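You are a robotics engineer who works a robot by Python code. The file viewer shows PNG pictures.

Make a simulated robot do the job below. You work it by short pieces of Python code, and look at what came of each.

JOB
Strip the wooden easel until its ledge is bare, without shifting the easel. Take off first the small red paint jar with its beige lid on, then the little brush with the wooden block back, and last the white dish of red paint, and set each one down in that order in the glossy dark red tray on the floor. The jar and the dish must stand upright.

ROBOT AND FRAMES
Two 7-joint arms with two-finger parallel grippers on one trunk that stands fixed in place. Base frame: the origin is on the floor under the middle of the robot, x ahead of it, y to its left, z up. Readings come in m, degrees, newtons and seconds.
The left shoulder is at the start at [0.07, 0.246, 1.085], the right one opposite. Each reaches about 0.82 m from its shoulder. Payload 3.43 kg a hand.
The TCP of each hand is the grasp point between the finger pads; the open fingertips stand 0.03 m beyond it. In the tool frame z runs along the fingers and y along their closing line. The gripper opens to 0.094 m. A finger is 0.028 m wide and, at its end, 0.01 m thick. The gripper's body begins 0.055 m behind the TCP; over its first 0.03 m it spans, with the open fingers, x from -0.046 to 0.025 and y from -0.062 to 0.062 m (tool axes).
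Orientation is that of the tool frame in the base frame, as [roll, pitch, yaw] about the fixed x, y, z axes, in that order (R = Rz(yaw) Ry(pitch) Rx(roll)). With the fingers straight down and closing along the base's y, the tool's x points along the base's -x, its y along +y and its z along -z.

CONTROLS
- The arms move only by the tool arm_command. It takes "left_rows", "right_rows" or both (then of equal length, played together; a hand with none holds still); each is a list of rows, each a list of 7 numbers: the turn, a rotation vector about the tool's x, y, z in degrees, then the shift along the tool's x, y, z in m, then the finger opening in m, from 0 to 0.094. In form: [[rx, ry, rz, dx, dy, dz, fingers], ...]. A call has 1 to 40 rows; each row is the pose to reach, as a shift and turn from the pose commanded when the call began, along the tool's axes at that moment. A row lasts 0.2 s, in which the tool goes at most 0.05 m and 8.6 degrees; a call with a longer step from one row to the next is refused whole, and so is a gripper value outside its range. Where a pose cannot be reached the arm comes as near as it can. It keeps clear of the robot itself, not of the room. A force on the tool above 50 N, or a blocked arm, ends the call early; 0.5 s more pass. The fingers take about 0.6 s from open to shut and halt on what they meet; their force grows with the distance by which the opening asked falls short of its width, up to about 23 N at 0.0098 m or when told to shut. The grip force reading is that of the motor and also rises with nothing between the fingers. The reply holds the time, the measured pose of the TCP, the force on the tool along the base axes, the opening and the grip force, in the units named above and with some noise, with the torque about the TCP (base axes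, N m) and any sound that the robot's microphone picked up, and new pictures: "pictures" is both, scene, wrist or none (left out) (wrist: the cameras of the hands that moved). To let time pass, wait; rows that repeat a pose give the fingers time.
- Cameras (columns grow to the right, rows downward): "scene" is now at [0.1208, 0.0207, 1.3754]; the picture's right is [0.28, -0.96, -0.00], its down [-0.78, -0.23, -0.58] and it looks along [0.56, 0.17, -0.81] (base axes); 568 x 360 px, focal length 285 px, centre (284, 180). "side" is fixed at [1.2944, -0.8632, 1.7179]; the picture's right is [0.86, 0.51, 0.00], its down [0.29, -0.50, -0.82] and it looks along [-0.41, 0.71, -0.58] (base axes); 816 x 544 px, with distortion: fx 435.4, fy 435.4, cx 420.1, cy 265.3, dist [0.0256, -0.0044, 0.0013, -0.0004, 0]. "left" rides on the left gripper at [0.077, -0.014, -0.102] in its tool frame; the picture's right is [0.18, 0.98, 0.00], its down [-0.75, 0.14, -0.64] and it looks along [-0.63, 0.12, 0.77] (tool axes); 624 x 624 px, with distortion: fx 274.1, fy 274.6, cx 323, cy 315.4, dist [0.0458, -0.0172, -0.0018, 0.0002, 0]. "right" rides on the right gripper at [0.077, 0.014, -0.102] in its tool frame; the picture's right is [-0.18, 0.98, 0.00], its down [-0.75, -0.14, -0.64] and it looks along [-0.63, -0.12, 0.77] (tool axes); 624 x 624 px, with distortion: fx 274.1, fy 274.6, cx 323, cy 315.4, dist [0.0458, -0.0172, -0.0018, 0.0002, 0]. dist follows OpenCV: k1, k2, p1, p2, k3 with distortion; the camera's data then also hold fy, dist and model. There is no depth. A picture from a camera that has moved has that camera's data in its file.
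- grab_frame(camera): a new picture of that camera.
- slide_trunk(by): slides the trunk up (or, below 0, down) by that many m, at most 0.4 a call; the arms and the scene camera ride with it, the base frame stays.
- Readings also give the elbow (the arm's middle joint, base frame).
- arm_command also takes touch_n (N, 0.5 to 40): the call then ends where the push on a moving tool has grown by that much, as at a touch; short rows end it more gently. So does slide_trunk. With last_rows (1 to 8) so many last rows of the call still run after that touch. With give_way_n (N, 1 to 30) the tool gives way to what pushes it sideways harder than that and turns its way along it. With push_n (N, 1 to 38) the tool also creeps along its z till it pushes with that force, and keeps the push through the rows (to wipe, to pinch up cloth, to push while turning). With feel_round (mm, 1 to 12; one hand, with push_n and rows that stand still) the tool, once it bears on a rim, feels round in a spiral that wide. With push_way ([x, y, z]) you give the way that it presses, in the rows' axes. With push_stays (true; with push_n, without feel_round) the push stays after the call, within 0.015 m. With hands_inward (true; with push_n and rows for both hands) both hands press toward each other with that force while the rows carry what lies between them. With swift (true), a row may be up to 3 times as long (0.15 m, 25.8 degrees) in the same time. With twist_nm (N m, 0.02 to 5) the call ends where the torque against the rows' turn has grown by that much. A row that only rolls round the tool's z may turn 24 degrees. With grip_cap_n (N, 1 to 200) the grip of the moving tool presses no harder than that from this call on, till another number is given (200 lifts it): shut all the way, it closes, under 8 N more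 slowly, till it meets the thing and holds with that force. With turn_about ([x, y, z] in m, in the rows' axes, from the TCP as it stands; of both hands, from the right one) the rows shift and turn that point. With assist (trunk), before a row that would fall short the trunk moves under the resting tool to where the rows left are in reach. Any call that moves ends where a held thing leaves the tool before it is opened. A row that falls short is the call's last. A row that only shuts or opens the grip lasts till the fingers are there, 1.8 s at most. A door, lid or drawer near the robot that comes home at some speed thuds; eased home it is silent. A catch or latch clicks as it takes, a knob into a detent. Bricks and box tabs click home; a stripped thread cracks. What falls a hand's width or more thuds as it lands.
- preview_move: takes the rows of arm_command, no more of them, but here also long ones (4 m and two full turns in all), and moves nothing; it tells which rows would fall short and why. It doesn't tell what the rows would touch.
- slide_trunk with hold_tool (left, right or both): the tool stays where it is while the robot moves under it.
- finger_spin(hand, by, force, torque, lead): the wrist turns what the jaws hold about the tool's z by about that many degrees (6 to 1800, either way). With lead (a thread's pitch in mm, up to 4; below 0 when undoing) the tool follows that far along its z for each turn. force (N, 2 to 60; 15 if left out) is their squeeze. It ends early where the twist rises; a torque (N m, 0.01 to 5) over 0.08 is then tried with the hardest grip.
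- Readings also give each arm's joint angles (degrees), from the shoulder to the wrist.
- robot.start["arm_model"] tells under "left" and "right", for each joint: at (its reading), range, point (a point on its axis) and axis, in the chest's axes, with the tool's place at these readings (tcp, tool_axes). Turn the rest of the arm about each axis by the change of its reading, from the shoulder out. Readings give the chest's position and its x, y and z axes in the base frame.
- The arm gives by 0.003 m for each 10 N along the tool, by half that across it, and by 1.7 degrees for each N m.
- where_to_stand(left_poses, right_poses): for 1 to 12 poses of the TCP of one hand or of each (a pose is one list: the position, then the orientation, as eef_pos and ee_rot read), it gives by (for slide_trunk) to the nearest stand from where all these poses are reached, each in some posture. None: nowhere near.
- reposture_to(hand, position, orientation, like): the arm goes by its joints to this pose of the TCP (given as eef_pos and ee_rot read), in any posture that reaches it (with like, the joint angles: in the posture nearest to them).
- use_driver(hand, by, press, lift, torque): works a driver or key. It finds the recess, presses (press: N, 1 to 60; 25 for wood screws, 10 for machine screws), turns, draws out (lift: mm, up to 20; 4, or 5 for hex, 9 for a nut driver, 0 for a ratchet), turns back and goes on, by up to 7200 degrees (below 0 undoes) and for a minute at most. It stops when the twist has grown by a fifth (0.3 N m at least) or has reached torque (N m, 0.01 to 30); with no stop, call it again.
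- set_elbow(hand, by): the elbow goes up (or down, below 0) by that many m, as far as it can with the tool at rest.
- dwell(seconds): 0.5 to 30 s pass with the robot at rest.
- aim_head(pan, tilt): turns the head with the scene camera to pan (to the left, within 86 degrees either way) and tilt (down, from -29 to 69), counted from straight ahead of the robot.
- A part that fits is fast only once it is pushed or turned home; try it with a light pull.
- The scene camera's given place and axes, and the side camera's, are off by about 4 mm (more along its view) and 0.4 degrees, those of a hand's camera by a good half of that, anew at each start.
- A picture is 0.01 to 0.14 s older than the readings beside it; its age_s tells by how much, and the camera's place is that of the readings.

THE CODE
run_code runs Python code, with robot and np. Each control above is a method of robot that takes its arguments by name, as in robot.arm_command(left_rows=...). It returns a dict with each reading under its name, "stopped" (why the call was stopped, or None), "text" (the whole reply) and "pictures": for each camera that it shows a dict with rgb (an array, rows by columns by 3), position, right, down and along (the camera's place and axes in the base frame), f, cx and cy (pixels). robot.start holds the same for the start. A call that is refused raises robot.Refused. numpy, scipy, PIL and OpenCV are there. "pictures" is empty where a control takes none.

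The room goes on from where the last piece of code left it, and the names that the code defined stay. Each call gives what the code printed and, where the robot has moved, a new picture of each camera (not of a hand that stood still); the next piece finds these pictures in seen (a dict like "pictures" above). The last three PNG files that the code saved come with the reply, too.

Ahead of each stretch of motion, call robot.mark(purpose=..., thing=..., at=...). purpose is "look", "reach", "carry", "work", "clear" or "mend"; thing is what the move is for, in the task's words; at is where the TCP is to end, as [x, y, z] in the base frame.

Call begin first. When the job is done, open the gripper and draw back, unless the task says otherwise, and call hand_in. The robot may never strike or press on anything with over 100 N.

Request:
begin()

```text
The code runs in /workdir/runs/start0.
clock: 0.0
left_eef_pos: [0.5393, 0.2056, 1.2787]
left_ee_rot: [180.0, 0.0, 179.9]
left_wrist_force: [-0.6, -0.3, 0.9]
left_moment: [0.0, -0.04, -0.01]
left_finger_gap: 0.094
left_grasp_force: 0.0
left_joint angles: [148.7, 4.2, 22.2, 39.1, 42.8, -146.2, 69.9]
left_elbow: [0.2406, 0.257, 1.3218]
right_eef_pos: [0.4815, -0.3394, 1.2564]
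right_ee_rot: [-179.9, 0.0, -180.0]
right_wrist_force: [0.1, -0.2, 0.3]
right_moment: [0.0, -0.03, -0.02]
right_finger_gap: 0.094
right_grasp_force: 0.0
right_joint angles: [151.4, 40.8, 54.8, 66.7, 58.7, 156.9, 132.4]
right_elbow: [0.1954, -0.4184, 1.2828]
trunk travel left (down, up): [-0.665, 0.175]
chest position: [0.0007, -0.0009, 1.0849]
chest axes: [[1.0, 0.0, -0.0001], [0.0, 1.0, 0.0001], [0.0001, -0.0001, 1.0]]
head pan, tilt: [16.4, 54.3]
at 0 s; pictures: scene, right, left, side
```

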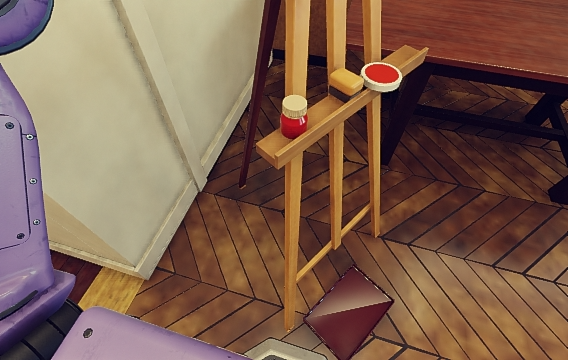

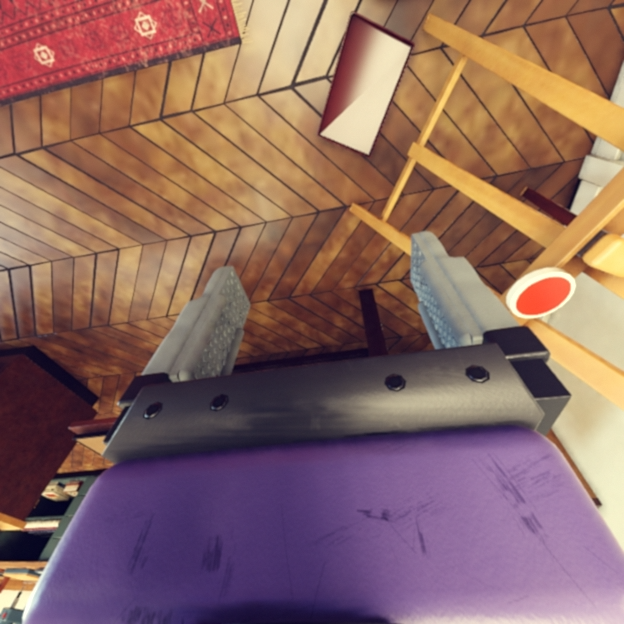

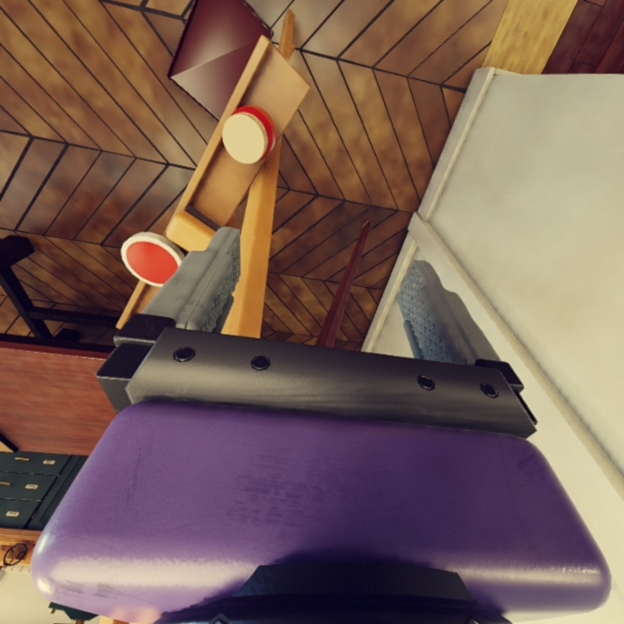

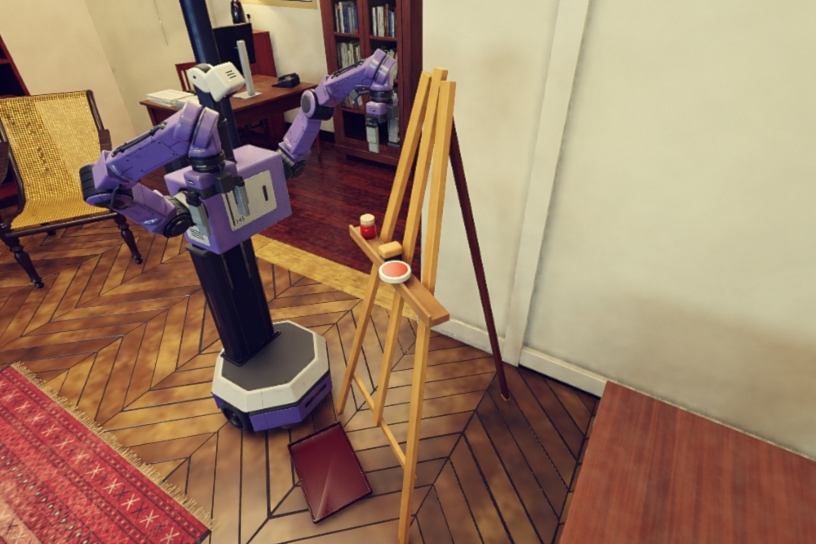

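```python
import cv2, pprint
from PIL import Image
S=robot.start
print(S.keys())
for k,p in S['pictures'].items():
    print(k,{a:b for a,b in p.items() if a!='rgb'})
pprint.pprint(S['arm_model'])
def crop(p,box,name,s=5,grid=True):
    x0,y0,x1,y1=box
    im=p['rgb'][y0:y1,x0:x1]
    im=cv2.resize(im,None,fx=s,fy=s,interpolation=cv2.INTER_CUBIC)
    im=np.ascontiguousarray(im)
    if grid:
        for x in range((x0+19)//20*20,x1,20):
            X=int((x-x0+.5)*s); cv2.line(im,(X,0),(X,8),(0,255,255),1); cv2.putText(im,str(x),(X-12,20),0,0.4,(0,255,255),1)
        for y in range((y0+19)//20*20,y1,20):
            Y=int((y-y0+.5)*s); cv2.line(im,(0,Y),(8,Y),(0,255,255),1); cv2.putText(im,str(y),(10,Y+4),0,0.4,(0,255,255),1)
    Image.fromarray(im).save(name)
P0=S['pictures']
crop(P0['scene'],(240,20,440,180),'a.png',6)
crop(P0['side'],(330,190,470,340),'b.png',7)
crop(P0['left'],(100,10,330,340),'c.png',4)
```

```text
dict_keys(['stopped', 'text', 'clock', 'left_eef_pos', 'left_ee_rot', 'left_wrist_force', 'left_moment', 'left_finger_gap', 'left_grasp_force', 'left_joint angles', 'left_elbow', 'right_eef_pos', 'right_ee_rot', 'right_wrist_force', 'right_moment', 'right_finger_gap', 'right_grasp_force', 'right_joint angles', 'right_elbow', 'trunk travel left (down, up)', 'chest position', 'chest axes', 'head pan, tilt', 'pictures', 'arm_model'])
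scene {'position': array([0.1208, 0.0207, 1.3754]), 'right': array([ 2.828e-01, -9.592e-01, -1.000e-04]), 'down': array([-0.7786, -0.2295, -0.584 ]), 'along': array([ 0.5602,  0.1653, -0.8117]), 'f': 284.9, 'cx': 284.0, 'cy': 180.0, 'age_s': 0.11}
right {'position': array([ 0.404 , -0.3261,  1.3584]), 'right': array([0.1855, 0.9826, 0.0016]), 'down': array([ 0.7531, -0.1434,  0.6422]), 'along': array([ 0.6312, -0.1178, -0.7666]), 'f': 274.1, 'cx': 323.0, 'cy': 315.4, 'fy': 274.6, 'dist': array([ 0.0458, -0.0172, -0.0018,  0.0002,  0.    ]), 'model': 'radial', 'age_s': 0.122}
left {'position': array([0.4614, 0.1901, 1.3814]), 'right': array([-0.1828,  0.9831,  0.0011]), 'down': array([0.7536, 0.1394, 0.6425]), 'along': array([ 0.6315,  0.1184, -0.7664]), 'f': 274.1, 'cx': 323.0, 'cy': 315.4, 'fy': 274.6, 'dist': array([ 0.0458, -0.0172, -0.0018,  0.0002,  0.    ]), 'model': 'radial', 'age_s': 0.113}
side {'position': array([ 1.2944, -0.8632,  1.7179]), 'right': array([0.8623, 0.5064, 0.    ]), 'down': array([ 0.2913, -0.4961, -0.818 ]), 'along': array([-0.4142,  0.7053, -0.5753]), 'f': 435.4, 'cx': 420.1, 'cy': 265.3, 'fy': 435.4, 'dist': array([ 0.0256, -0.0044,  0.0013, -0.0004,  0.    ]), 'model': 'radial', 'age_s': 0.122}
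{'left': {'at': [148.73, 4.17, 22.19, 39.13, 42.82, -146.15, 69.95],
          'axis': [[0.0, -1.0, 0.0001],
                   [-0.8548, 0.0, 0.5189],
                   [-0.5175, -0.0728, -0.8526],
                   [0.288, 0.9234, -0.2536],
                   [-0.9099, 0.1813, -0.373],
                   [-0.8137, -0.2968, 0.4998],
                   [-0.0005, 0.0, 1.0]],
          'point': [[0.0698, 0.1772, 0.0001],
                    [0.0698, 0.2464, 0.0001],
                    [0.1148, 0.2527, 0.0741],
                    [0.2436, 0.2563, 0.2334],
                    [0.3321, 0.2469, 0.2998],
                    [0.5391, 0.2056, 0.3846],
                    [0.5391, 0.2056, 0.3296]],
          'range': [[-66.0, 170.0],
                    [-23.0, 147.0],
                    [-147.0, 147.0],
                    [2.0, 144.0],
                    [-164.0, 164.0],
                    [-164.0, 164.0],
                    [-172.0, 172.0]],
          'slides': [False, False, False, False, False, False, False],
          'tcp': [0.5392, 0.2056, 0.1946],
          'tool_axes': [[-1.0, 0.0001, -0.0005],
                        [0.0001, 1.0, 0.0],
                        [0.0005, 0.0, -1.0]]},
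 'right': {'at': [151.38, 40.85, 54.76, 66.67, 58.71, 156.88, 132.36],
           'axis': [[0.0, -1.0, 0.0001],
                    [0.8779, 0.0, -0.4789],
                    [0.3622, -0.654, 0.6641],
                    [-0.5363, 0.4365, 0.7224],
                    [0.8434, 0.3084, 0.4399],
                    [0.6403, 0.5833, -0.4997],
                    [0.0004, 0.0005, -1.0]],
           'point': [[0.0698, -0.177, 0.0001],
                     [0.0698, -0.2462, 0.0001],
                     [0.1013, -0.303, 0.0578],
                     [0.1973, -0.4172, 0.1981],
                     [0.2885, -0.4093, 0.261],
                     [0.4803, -0.3392, 0.3611],
                     [0.4804, -0.3391, 0.3061]],
           'range': [[-66.0, 170.0],
                     [-23.0, 147.0],
                     [-147.0, 147.0],
                     [2.0, 144.0],
                     [-164.0, 164.0],
                     [-164.0, 164.0],
                     [-172.0, 172.0]],
           'slides': [False, False, False, False, False, False, False],
           'tcp': [0.4804, -0.3391, 0.1711],
           'tool_axes': [[-1.0, 0.0005, -0.0003],
                         [0.0005, 1.0, 0.0005],
                         [0.0004, 0.0005, -1.0]]}}
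at 0 s; pictures: a.png, b.png, c.png
```

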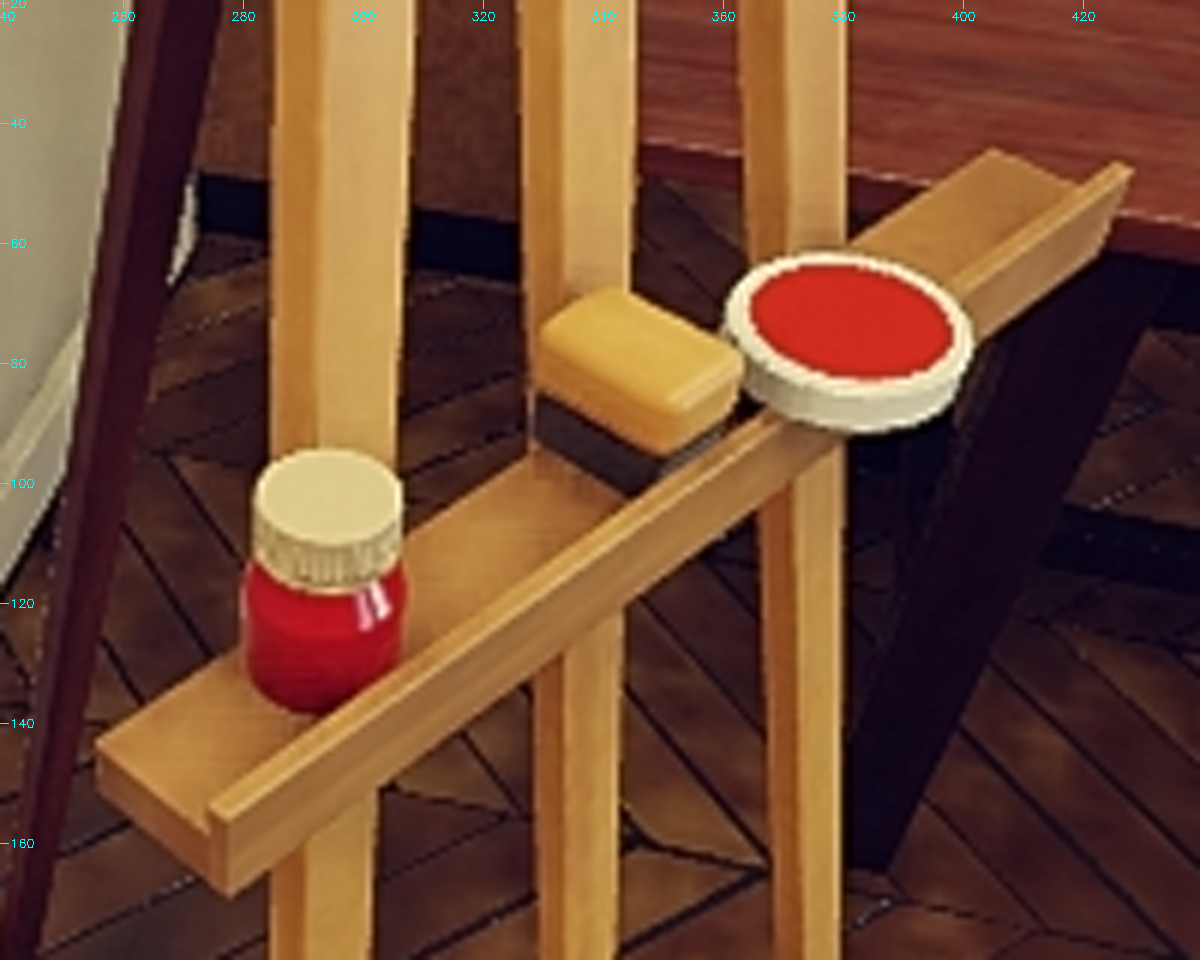

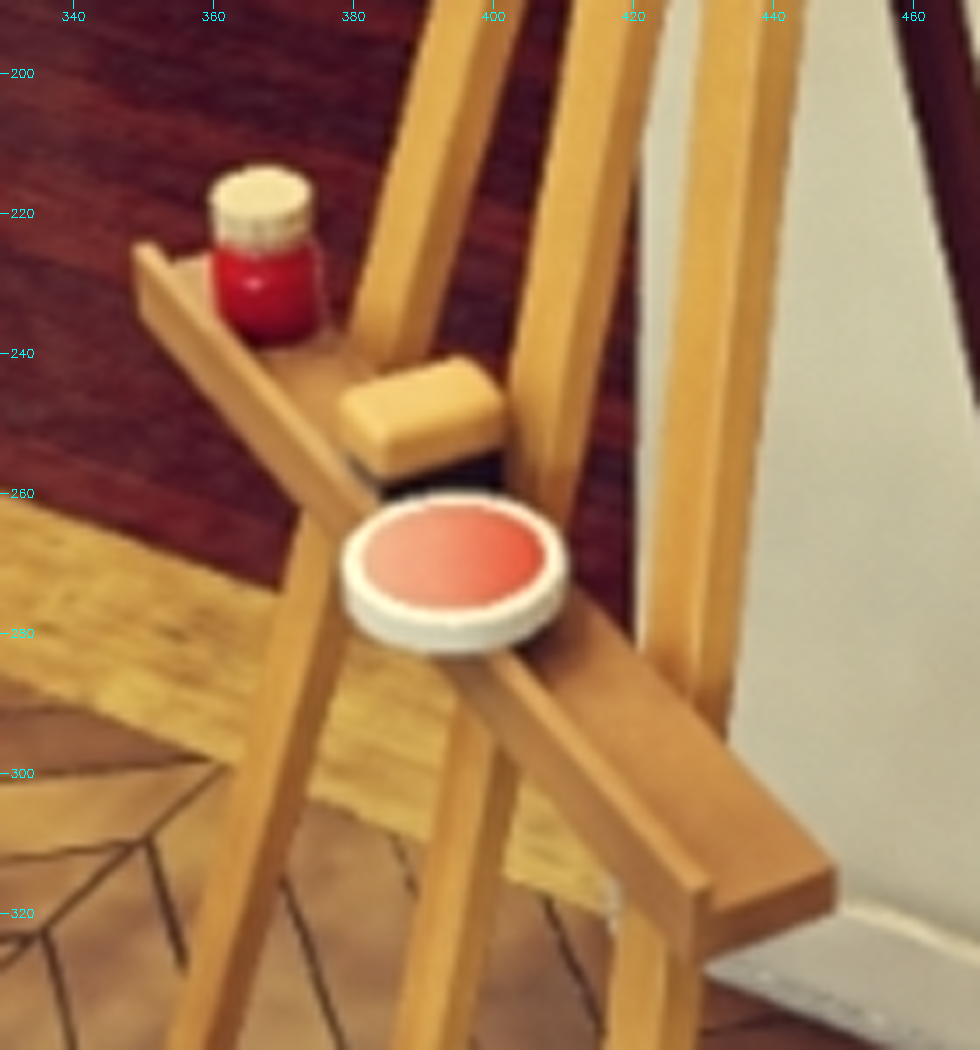

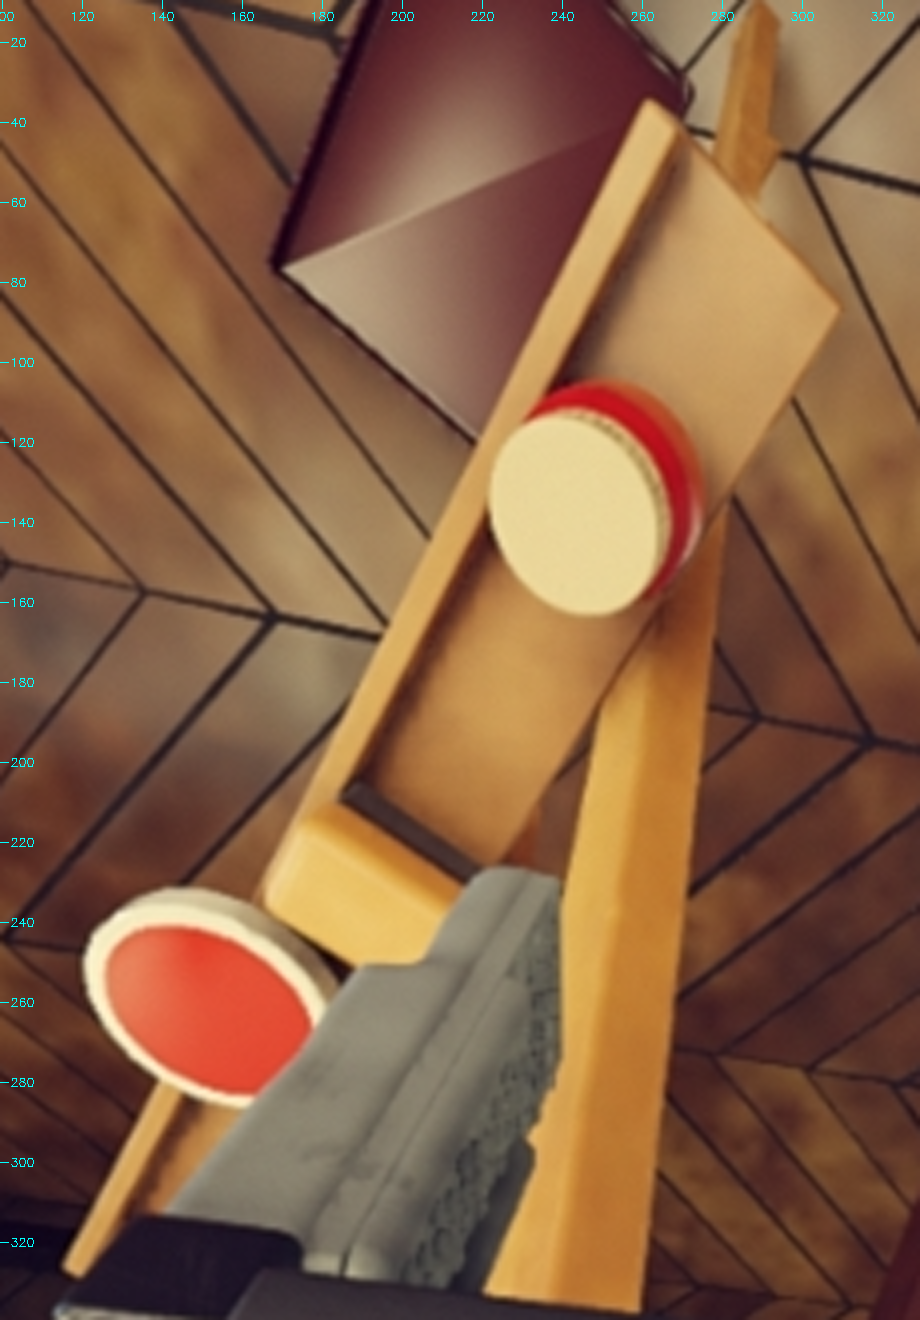

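```python
crop(P0['right'],(480,150,624,340),'a.png',6)
crop(P0['side'],(270,400,430,544),'b.png',6)
crop(P0['scene'],(240,220,420,360),'c.png',6)
def ray(p,uv):
    K=np.array([[p['f'],0,p['cx']],[0,p.get('fy',p['f']),p['cy']],[0,0,1.]])
    d=np.array(p.get('dist',np.zeros(5)),float)
    xy=cv2.undistortPoints(np.array([[uv]],float),K,d)[0,0]
    v=xy[0]*np.array(p['right'])+xy[1]*np.array(p['down'])+np.array(p['along'])
    return np.array(p['position']),v/np.linalg.norm(v)
def proj(p,X):
    X=np.atleast_2d(np.array(X,float))-np.array(p['position'])
    M=np.array([p['right'],p['down'],p['along']])
    c=X@M.T
    K=np.array([[p['f'],0,p['cx']],[0,p.get('fy',p['f']),p['cy']],[0,0,1.]])
    d=np.array(p.get('dist',np.zeros(5)),float)
    uv,_=cv2.projectPoints(c,np.zeros(3),np.zeros(3),K,d)
    return uv[:,0]
def tri(obs):
    A=np.zeros((3,3));b=np.zeros(3)
    for p,uv in obs:
        o,v=ray(p,uv);M=np.eye(3)-np.outer(v,v);A+=M;b+=M@o
    X=np.linalg.solve(A,b)
    return X,[np.round(proj(p,X)[0]-uv,1).tolist() for p,uv in obs]
def onz(p,uv,z):
    o,v=ray(p,uv);return o+v*(z-o[2])/v[2]
np.set_printoptions(precision=4,suppress=True)
def A_(x,y):return (P0['scene'],(240+x/6-.5,20+y/6-.5))
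def B_(x,y):return (P0['side'],(330+x/7-.5,190+y/7-.5))
def C_(x,y):return (P0['left'],(100+x/4-.5,10+y/4-.5))
print('lid',tri([A_(328,496),B_(261,191),C_(576,513)]))
print('dish',tri([A_(851,320),B_(454,555),C_(211,1008),(P0['right'],(543,296))]))
print('lip near',tri([A_(219,812),B_(143,246),C_(663,110)]))
print('lip far',tri([A_(1123,167),B_(702,889),C_(75,1272)]))
print('ledge near back',tri([A_(97,742),C_(841,308)]))
print('ledge far back',tri([A_(993,149),B_(837,868)]))
print('brush top',tri([A_(640,350),B_(421,393)]))
```

```text
lid (array([0.521 , 0.118 , 1.0404]), [[0.9, 0.9], [0.5, -0.5], [0.4, -0.3]])
dish (array([ 0.7227, -0.0306,  0.9984]), [[1.2, 0.9], [0.6, -0.3], [-0.1, 2.1], [1.1, -2.2]])
lip near (array([0.4401, 0.1277, 0.9829]), [[1.2, 0.9], [0.8, -0.4], [0.2, -1.8]])
lip far (array([ 0.8973, -0.1344,  0.9788]), [[0.8, 1.2], [0.8, -0.9], [0.4, 0.3]])
ledge near back (array([0.4696, 0.1787, 0.9706]), [[1.0, -0.2], [1.6, -0.6]])
ledge far back (array([ 0.9269, -0.0837,  0.9636]), [[0.7, 1.0], [0.9, -0.9]])
brush top (array([0.6577, 0.0425, 1.0153]), [[0.4, 0.6], [0.3, -0.3]])
at 0 s; pictures: a.png, b.png, c.png
```

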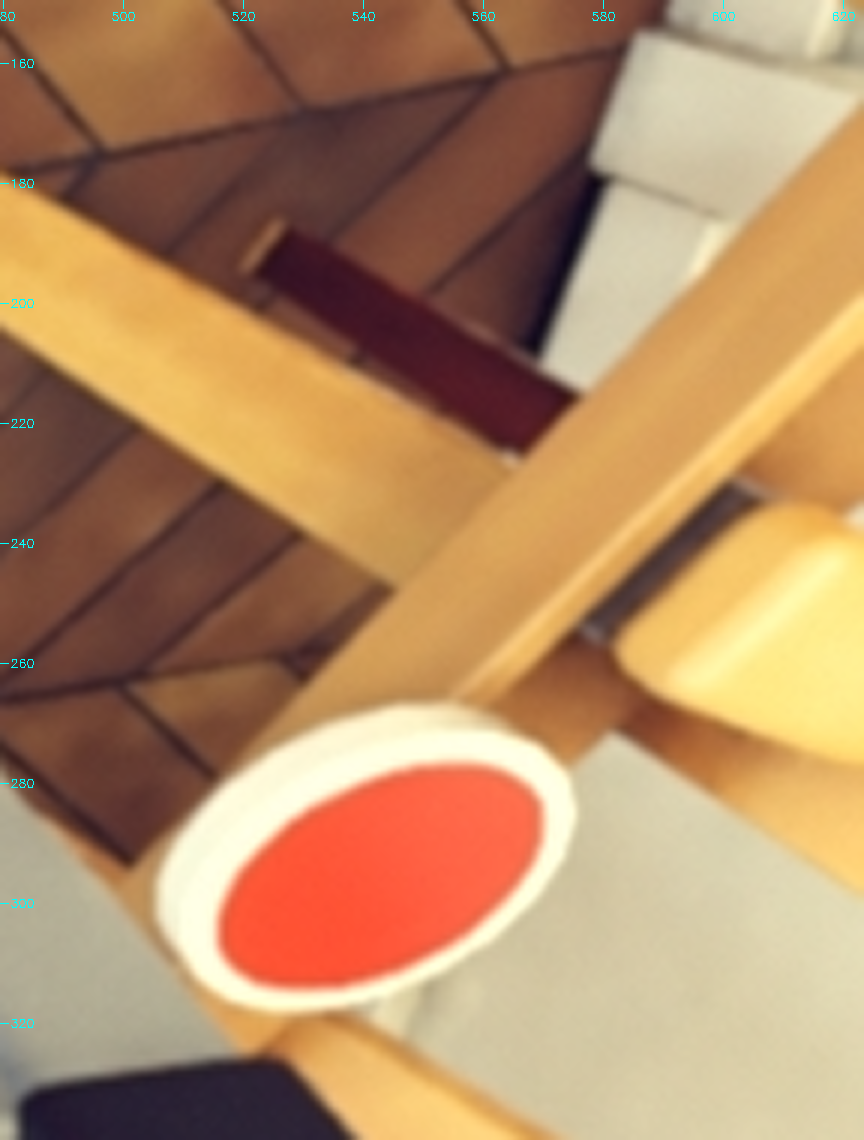

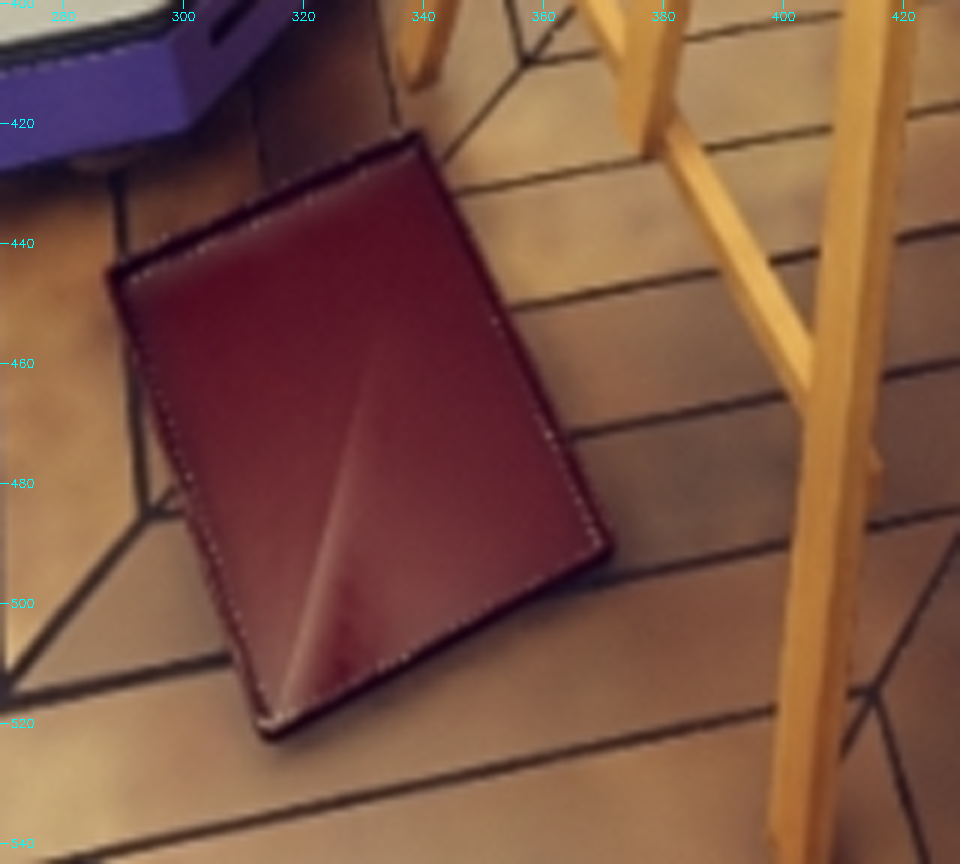

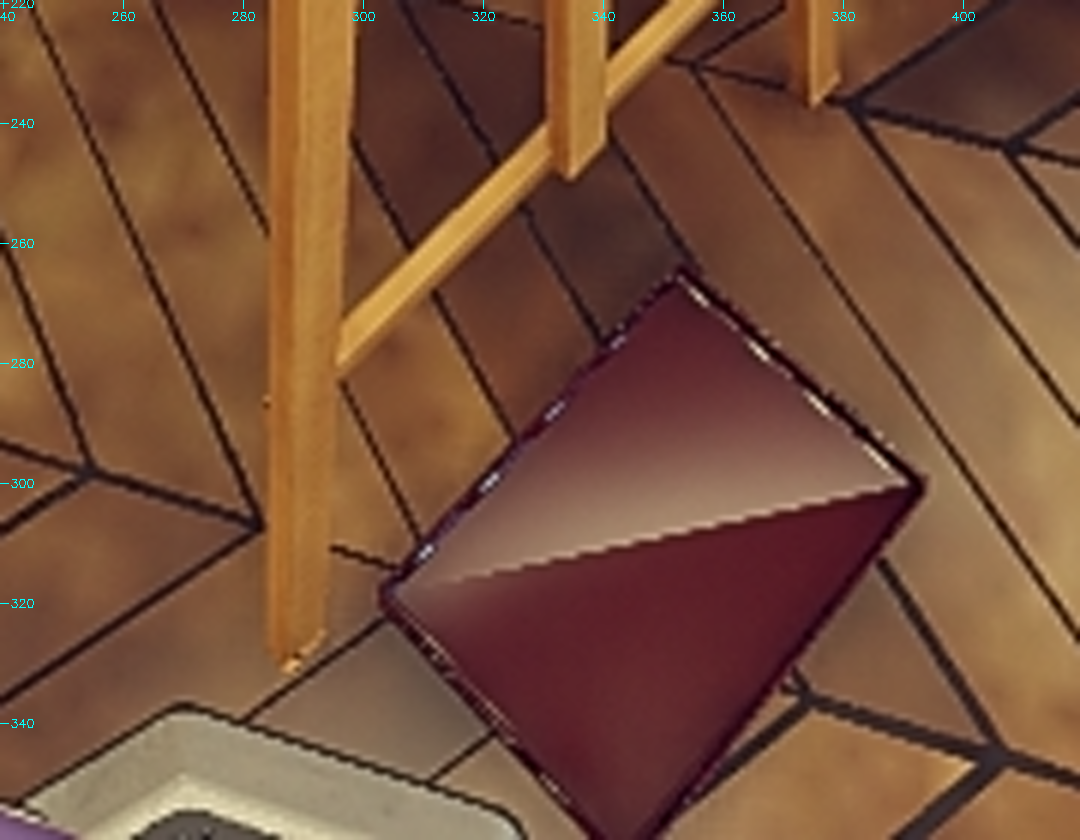

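```python
def D_(x,y):return (P0['side'],(270+x/6-.5,400+y/6-.5))
def E_(x,y):return (P0['scene'],(240+x/6-.5,220+y/6-.5))
def F_(x,y):return (P0['right'],(480+x/6-.5,150+y/6-.5))
R_=lambda x,y:(P0['right'],(x,y))
print('tray c1',tri([D_(414,130),E_(380,596),R_(414,43),C_(695,92)]))
print('tray c2',tri([D_(614,548),E_(682,266),R_(368,156),C_(271,266)]))
print('tray c3',tri([D_(265,735),E_(928,484),R_(318,134)]))
print('tray c4',tri([D_(106,272),R_(353,11)]))
print('foot near',tri([D_(418,88),E_(295,668),C_(762,0),R_(426,22)]))
print('foot far',tri([E_(820,100),R_(351,208)]))
print('mid bottom',tri([D_(645,155),E_(575,172),R_(411,150)]))
crop(P0['right'],(290,0,500,240),'a.png',5)
crop(P0['side'],(340,30,500,260),'b.png',5)
crop(P0['side'],(180,280,380,460),'c.png',5)
```

```text
tray c1 (array([0.3708, 0.0015, 0.0063]), [[2.2, -0.4], [1.5, 0.2], [-0.1, -1.0], [0.3, -2.2]])
tray c2 (array([ 0.6371, -0.2204,  0.1291]), [[-16.3, -14.2], [16.1, 2.3], [-7.4, -3.8], [35.6, 38.0]])
tray c3 (array([ 0.5614, -0.3769,  0.0024]), [[2.4, -0.9], [1.1, 0.8], [-0.6, -0.8]])
tray c4 (array([ 0.2571, -0.2037,  0.0157]), [[1.7, -0.8], [-2.0, -1.1]])
foot near (array([ 0.3162,  0.0516, -0.0406]), [[0.3, -0.3], [1.1, -0.3], [1.0, 4.0], [-0.1, -4.7]])
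foot far (array([ 0.9078, -0.2759, -0.081 ]), [[-0.4, -0.8], [-0.6, -0.7]])
mid bottom (array([ 0.6344, -0.057 ,  0.2375]), [[1.5, -0.2], [0.9, -1.0], [-0.3, -3.1]])
at 0 s; pictures: a.png, b.png, c.png
```

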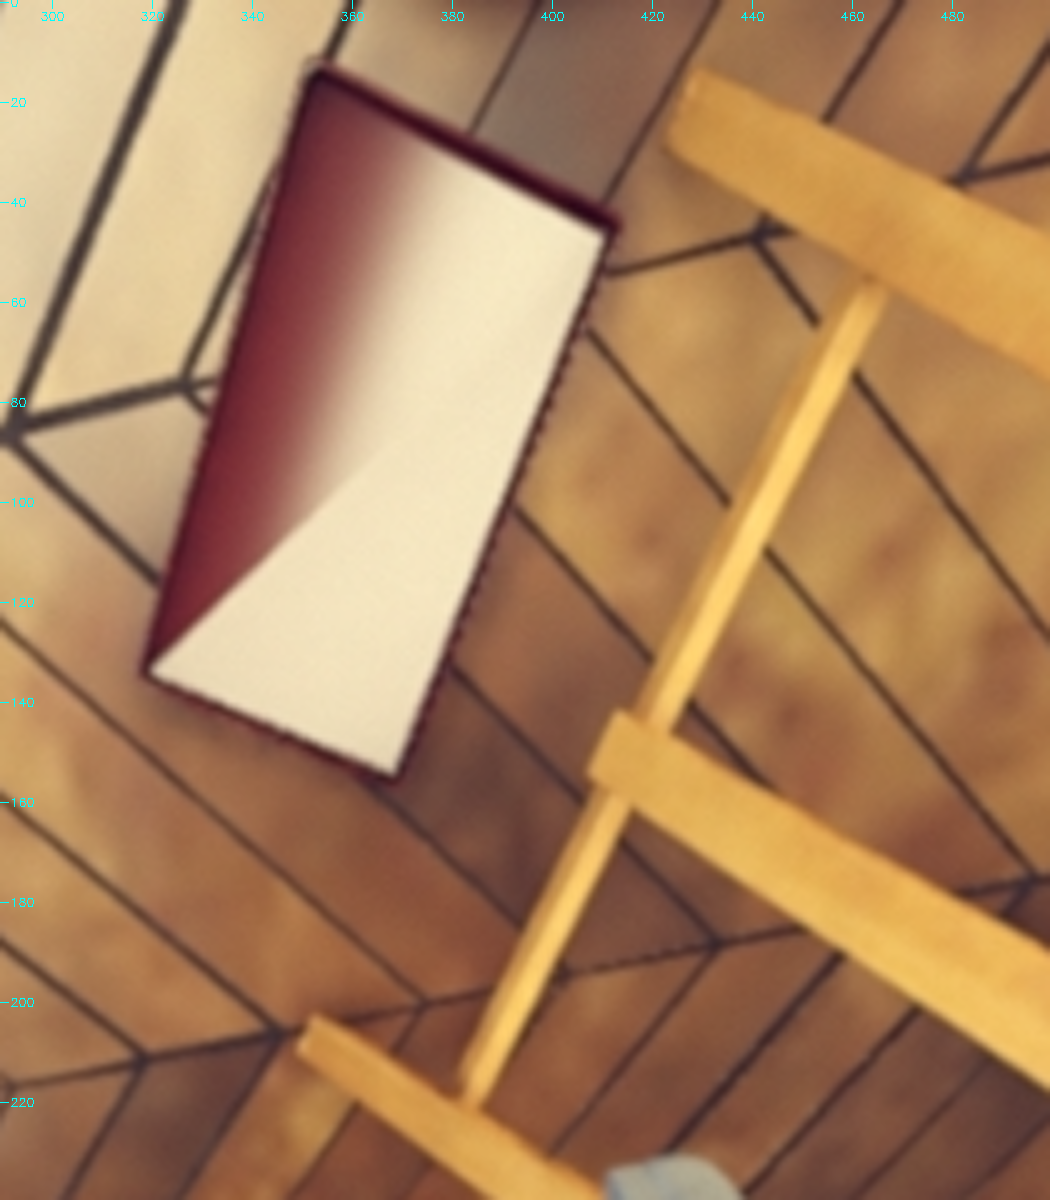

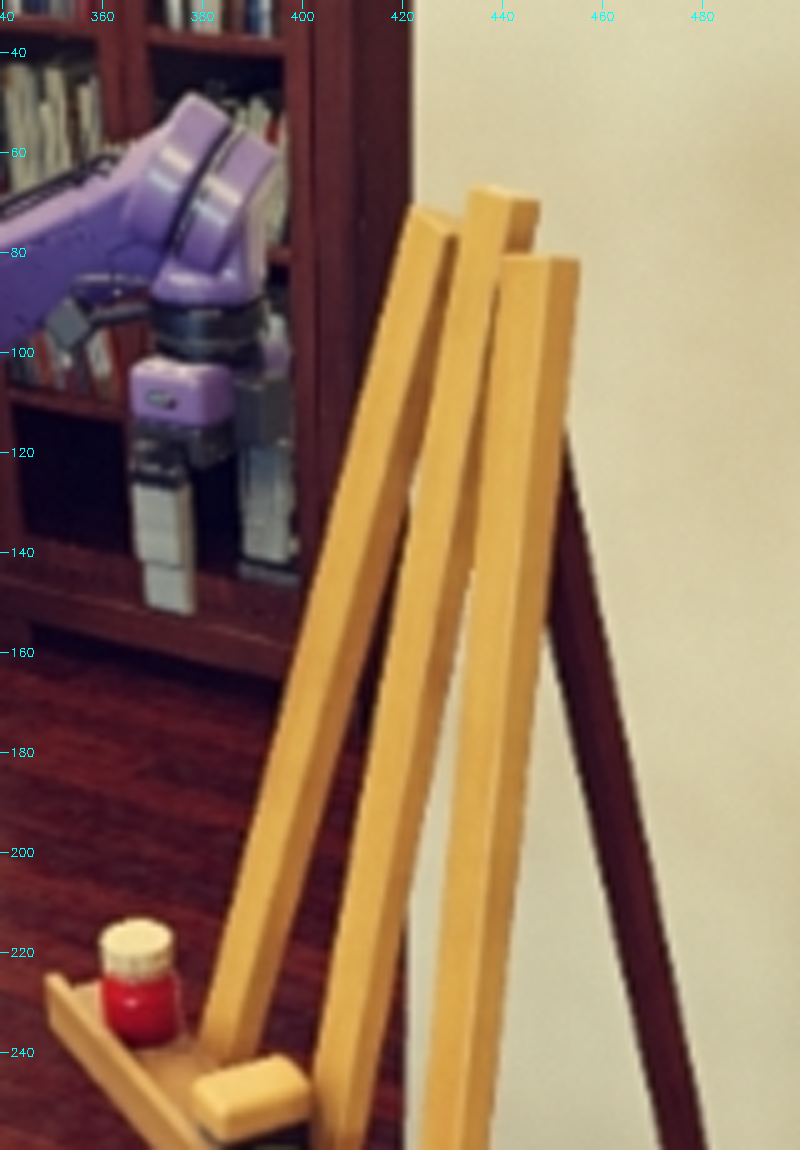

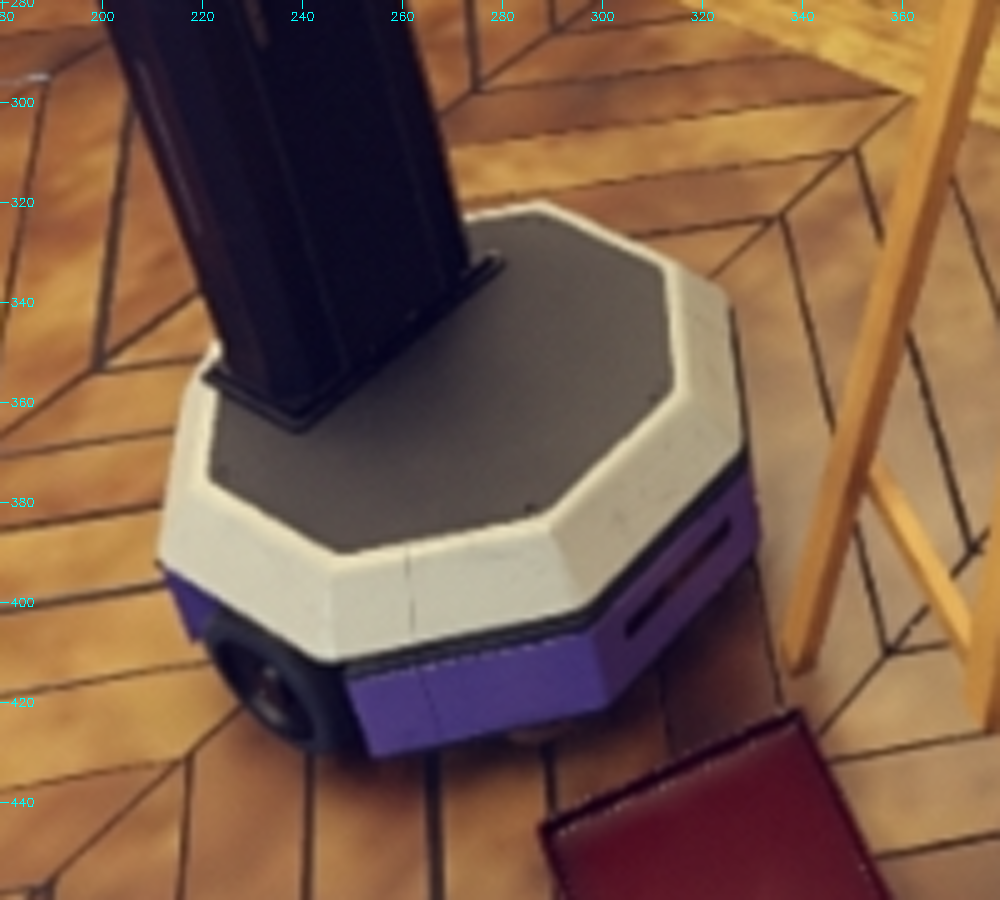

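```python
from scipy.optimize import least_squares
from scipy.spatial.transform import Rotation as Rot
def G_(x,y):return (P0['right'],(290+x/5-.5,0+y/5-.5))
def H_(x,y):return (P0['side'],(340+x/5-.5,30+y/5-.5))
def I_(x,y):return (P0['side'],(180+x/5-.5,280+y/5-.5))
def circ(pts):
    pts=np.array(pts)[:,:2]
    r=least_squares(lambda q:np.linalg.norm(pts-q[:2],axis=1)-q[2],[*pts.mean(0),0.03])
    return r.x,np.abs(r.fun).max()
print('dish scene',circ([onz(*A_(*q),0.998) for q in [(724,315),(830,252),(974,340),(870,400),(765,268),(930,280)]]))
print('dish side',circ([onz(*B_(*q),0.998) for q in [(342,560),(455,492),(569,560),(455,625)]]))
print('dish right',circ([onz(*F_(*q),0.998) for q in [(577,815),(455,728),(300,1012),(180,920),(470,960)]]))
print('lid left',circ([onz(*C_(*q),1.04) for q in [(488,495),(565,412),(665,530),(590,616)]]))
print('lid scene',circ([onz(*A_(*q),1.04) for q in [(253,497),(403,497),(328,449),(328,545)]]))
print('brush scene',[onz(*A_(*q),1.012) for q in [(530,332),(612,282),(750,355),(668,415)]])
print('brush side',[onz(*B_(*q),1.012) for q in [(335,395),(462,353),(510,398),(385,438)]])
print('wall',[onz(P0['scene'],q,0) for q in [(148,279),(50,247),(203,192),(250,105)]])
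print('rear leg',onz(P0['scene'],(242,187),0),onz(P0['side'],(506,400),0))
print('feet',onz(*E_(295,668),0),onz(*D_(418,88),0),onz(*E_(820,100),0),onz(*G_(303,1035),0))
print('base',[onz(*I_(*q),0.04) for q in [(372,757),(607,706),(760,545)]])
print('base top', tri([I_(548,520),E_(520,830)]), tri([I_(745,440),E_(185,705)]))
print('leg near at ledge',tri([B_(350,335),C_(665,620)]))
print(proj(P0['side'],[[0.5393,0.2056-0.057,1.2487],[0.5393,0.2056+0.047,1.2487]]), H_(170,613)[1],H_(270,580)[1])
import inspect
print([m for m in dir(robot) if not m.startswith('_')])
r=robot.preview_move(right_rows=[[0,0,0,0,0.1,0.1,0.094]])
print(r)
```

```text
dish scene (array([ 0.7237, -0.0275,  0.0457]), np.float64(0.0016057186276708033))
dish side (array([ 0.7229, -0.033 ,  0.0462]), np.float64(0.0001692799155839919))
dish right (array([ 0.7277, -0.0322,  0.0463]), np.float64(0.0012985962200737222))
lid left (array([0.5227, 0.1179, 0.0223]), np.float64(0.00025685015410409004))
lid scene (array([0.5236, 0.1204, 0.0223]), np.float64(0.00021554844154269767))
brush scene [array([0.664 , 0.0831, 1.012 ]), array([0.7028, 0.0603, 1.012 ]), array([0.6725, 0.0062, 1.012 ]), array([0.6306, 0.0288, 1.012 ])]
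brush side [array([0.624 , 0.0245, 1.012 ]), array([0.6524, 0.0808, 1.012 ]), array([0.6901, 0.0605, 1.012 ]), array([0.6615, 0.0075, 1.012 ])]
wall [array([0.3304, 0.7574, 0.    ]), array([0.3307, 1.3239, 0.    ]), array([0.856 , 0.7252, 0.    ]), array([1.6498, 0.7318, 0.    ])]
rear leg [0.9523 0.522  0.    ] [ 0.9725  0.4909 -0.    ]
feet [0.3081 0.0552 0.    ] [0.3391 0.0283 0.    ] [ 0.8601 -0.2616  0.    ] [ 0.8753 -0.2796  0.    ]
base [array([ 0.0965, -0.2429,  0.04  ]), array([ 0.2366, -0.1037,  0.04  ]), array([0.2388, 0.1008, 0.04  ])]
base top (array([ 0.2246, -0.0974,  0.2771]), [[1.9, -0.5], [1.6, 2.2]]) (array([0.2421, 0.1067, 0.1842]), [[0.8, -0.3], [0.6, 0.9]])
leg near at ledge (array([0.5576, 0.1298, 0.9664]), [[0.5, -0.1], [-0.7, -1.2]])
[[373.4185 151.622 ]
 [392.6812 141.2863]] (373.5, 152.1) (393.5, 145.5)
['Refused', 'start']
{'stopped': None, 'text': 'every row is in reach', 'every row is in reach': '', 'pictures': {}}
at 0 s; pictures: scene, side
```

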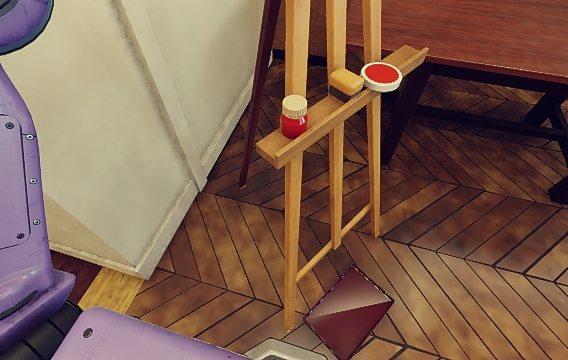

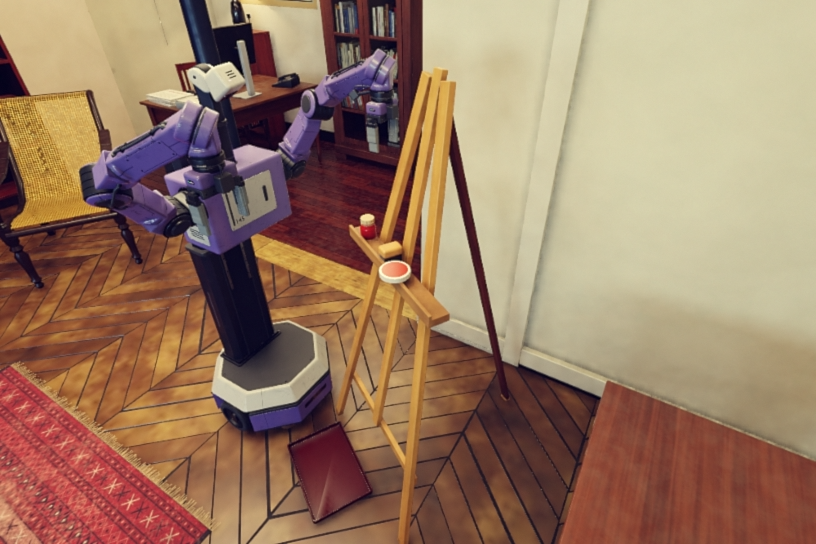

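```python
from scipy.spatial.transform import Slerp
from scipy.interpolate import splprep, splev
ST=dict(S)
def upd(r,show=True):
    for k,v in r.items():
        if k!='pictures': ST[k]=v
    if show:
        print('stopped:',r['stopped'])
        for k in ['clock','right_eef_pos','right_ee_rot','right_wrist_force','right_moment','right_finger_gap','right_grasp_force','right_joint angles','right_elbow','left_eef_pos','left_elbow','chest position']:
            if k in r: print(' ',k,r[k])
        ex=[k for k in r if k not in S]
        for k in ex: print('  *',k,r[k])
    return r
def pose(h='right'):
    return np.array(ST[h+'_eef_pos'],float),Rot.from_euler('xyz',ST[h+'_ee_rot'],degrees=True)
def ori(az,th):
    a,t=np.radians([az,th]);d=np.array([np.cos(a),np.sin(a),0]);Z=np.array([0,0,1.])
    z=d*np.sin(t)-Z*np.cos(t);x=-d*np.cos(t)-Z*np.sin(t);y=np.cross(z,x)
    return Rot.from_matrix(np.c_[x,y,z])
def rounded(pts,rad):
    pts=[np.array(p,float) for p in pts];out=[pts[0]]
    if np.isscalar(rad): rad=[rad]*(len(pts)-2)
    for i in range(1,len(pts)-1):
        a,b,c=pts[i-1:i+2];la,lc=np.linalg.norm(b-a),np.linalg.norm(c-b)
        ra=min(rad[i-1],la*(0.5 if i>1 else 0.95));rc=min(rad[i-1],lc*(0.5 if i<len(pts)-2 else 0.95))
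        s=b+(a-b)/la*ra;e=b+(c-b)/lc*rc
        for t in np.linspace(0,1,20): out.append((1-t)**2*s+2*t*(1-t)*b+t*t*e)
    out.append(pts[-1]);return np.array(out)
def mkrows(h,pts,R1=None,g=None,g0=None,step=0.04,rad=0.05,rw=(0,1),gw=(0,1),n=None,ramp=0.3,frm=None,dstep=7):
    p0,R0=frm if frm else pose(h)
    if R1 is None:R1=R0
    C=rounded([p0]+list(pts),rad);L=np.r_[0,np.cumsum(np.linalg.norm(np.diff(C,axis=0),axis=1))]
    rv=(R0.inv()*R1).as_rotvec(degrees=True)
    pk=1/(1-ramp)
    if n is None:n=int(np.ceil(max(L[-1]*pk/step,np.linalg.norm(rv)*pk/dstep/(rw[1]-rw[0]),3)))
    tt=np.linspace(0,1,1001);v=np.minimum(1,np.minimum(tt,1-tt)/ramp);v=0.5-0.5*np.cos(np.pi*v);s=np.cumsum(v);s/=s[-1]
    if g0 is None:g0=g
    rows=[]
    for i in range(1,n+1):
        f=np.interp(i/n,tt,s);p=np.array([np.interp(f*L[-1],L,C[:,k]) for k in range(3)])
        fr=np.clip((f-rw[0])/(rw[1]-rw[0]),0,1);fg=np.clip((f-gw[0])/(gw[1]-gw[0]),0,1)
        rows.append([*map(float,rv*fr),*map(float,R0.inv().apply(p-p0)),float(np.clip(g0+(g-g0)*fg,0,0.094))])
    return rows
U=np.array([np.cos(np.radians(-29.8)),np.sin(np.radians(-29.8)),0]);N=np.array([U[1],-U[0],0]);Z=np.array([0,0,1.])
print(U,N)
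Rj=ori(60.2,25);aj=Rj.apply([0,0,1])
jar=np.array([0.522,0.118,0.997])
tcp_j=jar-0.012*aj
pre_j=tcp_j-0.085*aj
print(tcp_j,pre_j,Rj.as_euler('xyz',degrees=True))
rr=mkrows('right',[pre_j-0.06*aj,pre_j],Rj,0.076,0.094,rw=(0,0.9))
lr=mkrows('left',[[0.44,0.41,1.26]],None,0.094,n=12)
lr=lr+[lr[-1]]*(len(rr)-len(lr))
print(len(rr),robot.preview_move(right_rows=rr,left_rows=lr)['text'])
TC=np.array([0.465,-0.188,0])
def P6(p,R):return [*map(float,p),*map(float,R.as_euler('xyz',degrees=True))]
for nm,p,R in [('jar',tcp_j,Rj),('brush',np.array([0.658,0.0425,1.005])-0.018*aj,Rj),
   ('dish60',np.array([0.7235,-0.031,0.99])-0.024*ori(60,30).apply([0,0,1]),ori(60,30)),
   ('dish45',np.array([0.7235,-0.031,0.99])-0.024*ori(45,30).apply([0,0,1]),ori(45,30)),
   ('pj',TC+0.095*U-0.03*N+0.035*Z-0.012*aj,Rj),('pb',TC-0.095*U-0.03*N+0.04*Z-0.012*aj,Rj),('pd',TC+0.03*N+0.01*Z-0.024*aj,Rj)]:
    print(nm,p,robot.where_to_stand(right_poses=[P6(p,R)])['text'])
```

```text
[ 0.8678 -0.497   0.    ] [-0.497  -0.8678  0.    ]
[0.5195 0.1136 1.0079] [0.5016 0.0824 1.0849] [-180.    25.  -119.8]
17 every row is in reach
jar [0.5195 0.1136 1.0079] by: 0.1
brush [0.6542 0.0359 1.0213] by: 0.1
dish60 [ 0.7175 -0.0414  1.0108] by: None
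dish45 [ 0.715  -0.0395  1.0108] by: 0.1
pj [ 0.5598 -0.2136  0.0459] by: -0.6
pb [ 0.395  -0.1192  0.0509] by: -0.5
pd [ 0.4451 -0.2228  0.0318] by: -0.6
at 0 s; pictures: scene, side
```

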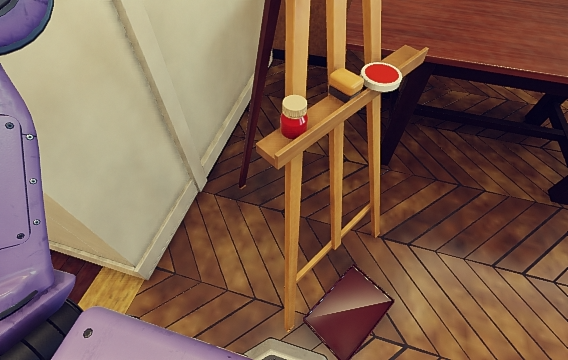

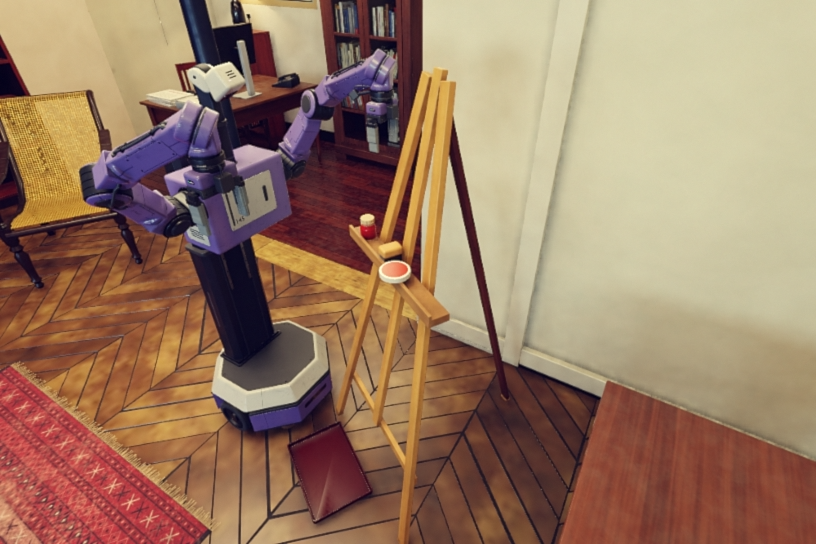

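```python
AM=S['arm_model']
def fk(h,q,cz):
    m=AM[h];R=np.eye(3);t=np.zeros(3);pts=[]
    for i in range(7):
        p=np.array(m['point'][i]);a=np.array(m['axis'][i]);a=a/np.linalg.norm(a)
        pts.append(R@p+t)
        Ri=Rot.from_rotvec(a*np.radians(q[i]-m['at'][i])).as_matrix()
        t=R@(p-Ri@p)+t;R=R@Ri
    o=np.array([0.0007,-0.0009,cz])
    return R@np.array(m['tcp'])+t+o,Rot.from_matrix(R@np.array(m['tool_axes']).T),np.array(pts)+o
def ik(h,p,R,cz,q0):
    rg=np.array(AM[h]['range']);q0=np.clip(np.array(q0,float),rg[:,0]+.01,rg[:,1]-.01)
    def f(q):
        P,Q,_=fk(h,q,cz);return np.r_[(P-p)*100,(Q.inv()*R).as_rotvec()*20,(q-q0)*0.001]
    r=least_squares(f,q0,bounds=(rg[:,0],rg[:,1]));return r.x,np.linalg.norm(r.fun[:3])/100
def prev(h,poses):
    p0,R0=pose(h)
    rows=[[*map(float,(R0.inv()*R).as_rotvec(degrees=True)),*map(float,R0.inv().apply(np.array(p)-p0)),0.076] for p,R in poses]
    return robot.preview_move(**{h+'_rows':rows})['text']
pj=TC+0.095*U-0.03*N+0.035*Z-0.012*aj
seq=[(pre_j,Rj),(tcp_j,Rj),(tcp_j+0.06*Z+0.02*N,Rj),(tcp_j+0.06*Z+0.2*N,Rj),(np.r_[pj[:2],0.9],Rj),(pj+0.6*Z,Rj),(pj+0.5*Z,Rj),(pj+0.4*Z,Rj)]
print(prev('right',seq))
q=S['right_joint angles'];p0,R0=pose()
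for p,R in seq:
    sl=Slerp([0,1],Rot.concatenate([R0,R]))
    for f in np.linspace(0,1,6)[1:]:
        q,e=ik('right',p0+(p-p0)*f,sl(f),1.085,q)
    p0,R0=p,R
    print(np.round(q),round(e,4),fk('right',q,1.085)[2][3])
```

```text
right hand would fall short: row 8 (row 8: the arm is stretched; short by 0.029 m and 0.0 degrees; the last pose is in reach with the trunk moved by -0.1 m; with assist the robot looks for a place from which the rows are in reach)
[109.  15.  96.  85.  75.  92. 166.] 0.0 [ 0.3417 -0.2914  1.181 ]
[101.  10.  92.  82.  70.  84. 169.] 0.0 [ 0.3551 -0.2657  1.1432]
[107.  12.  95.  83.  74.  90. 166.] 0.0 [ 0.3462 -0.2784  1.1729]
[108.  47.  99. 120.  77.  94. 168.] 0.0 [ 0.278  -0.4383  1.1564]
[ 89.  59.  89.  99.  77.  76. 137.] 0.0 [ 0.2469 -0.4785  1.0826]
[ 63.  46.  85.  78.  79.  47. 134.] 0.0 [ 0.2679 -0.4339  0.981 ]
[ 52.  33.  88.  55.  88.  40. 120.] 0.0 [ 0.2727 -0.3802  0.9236]
[ 43.   9.  98.  11. 107.  38.  85.] 0.0169 [ 0.2703 -0.2612  0.874 ]
at 0 s; pictures: scene, side
```

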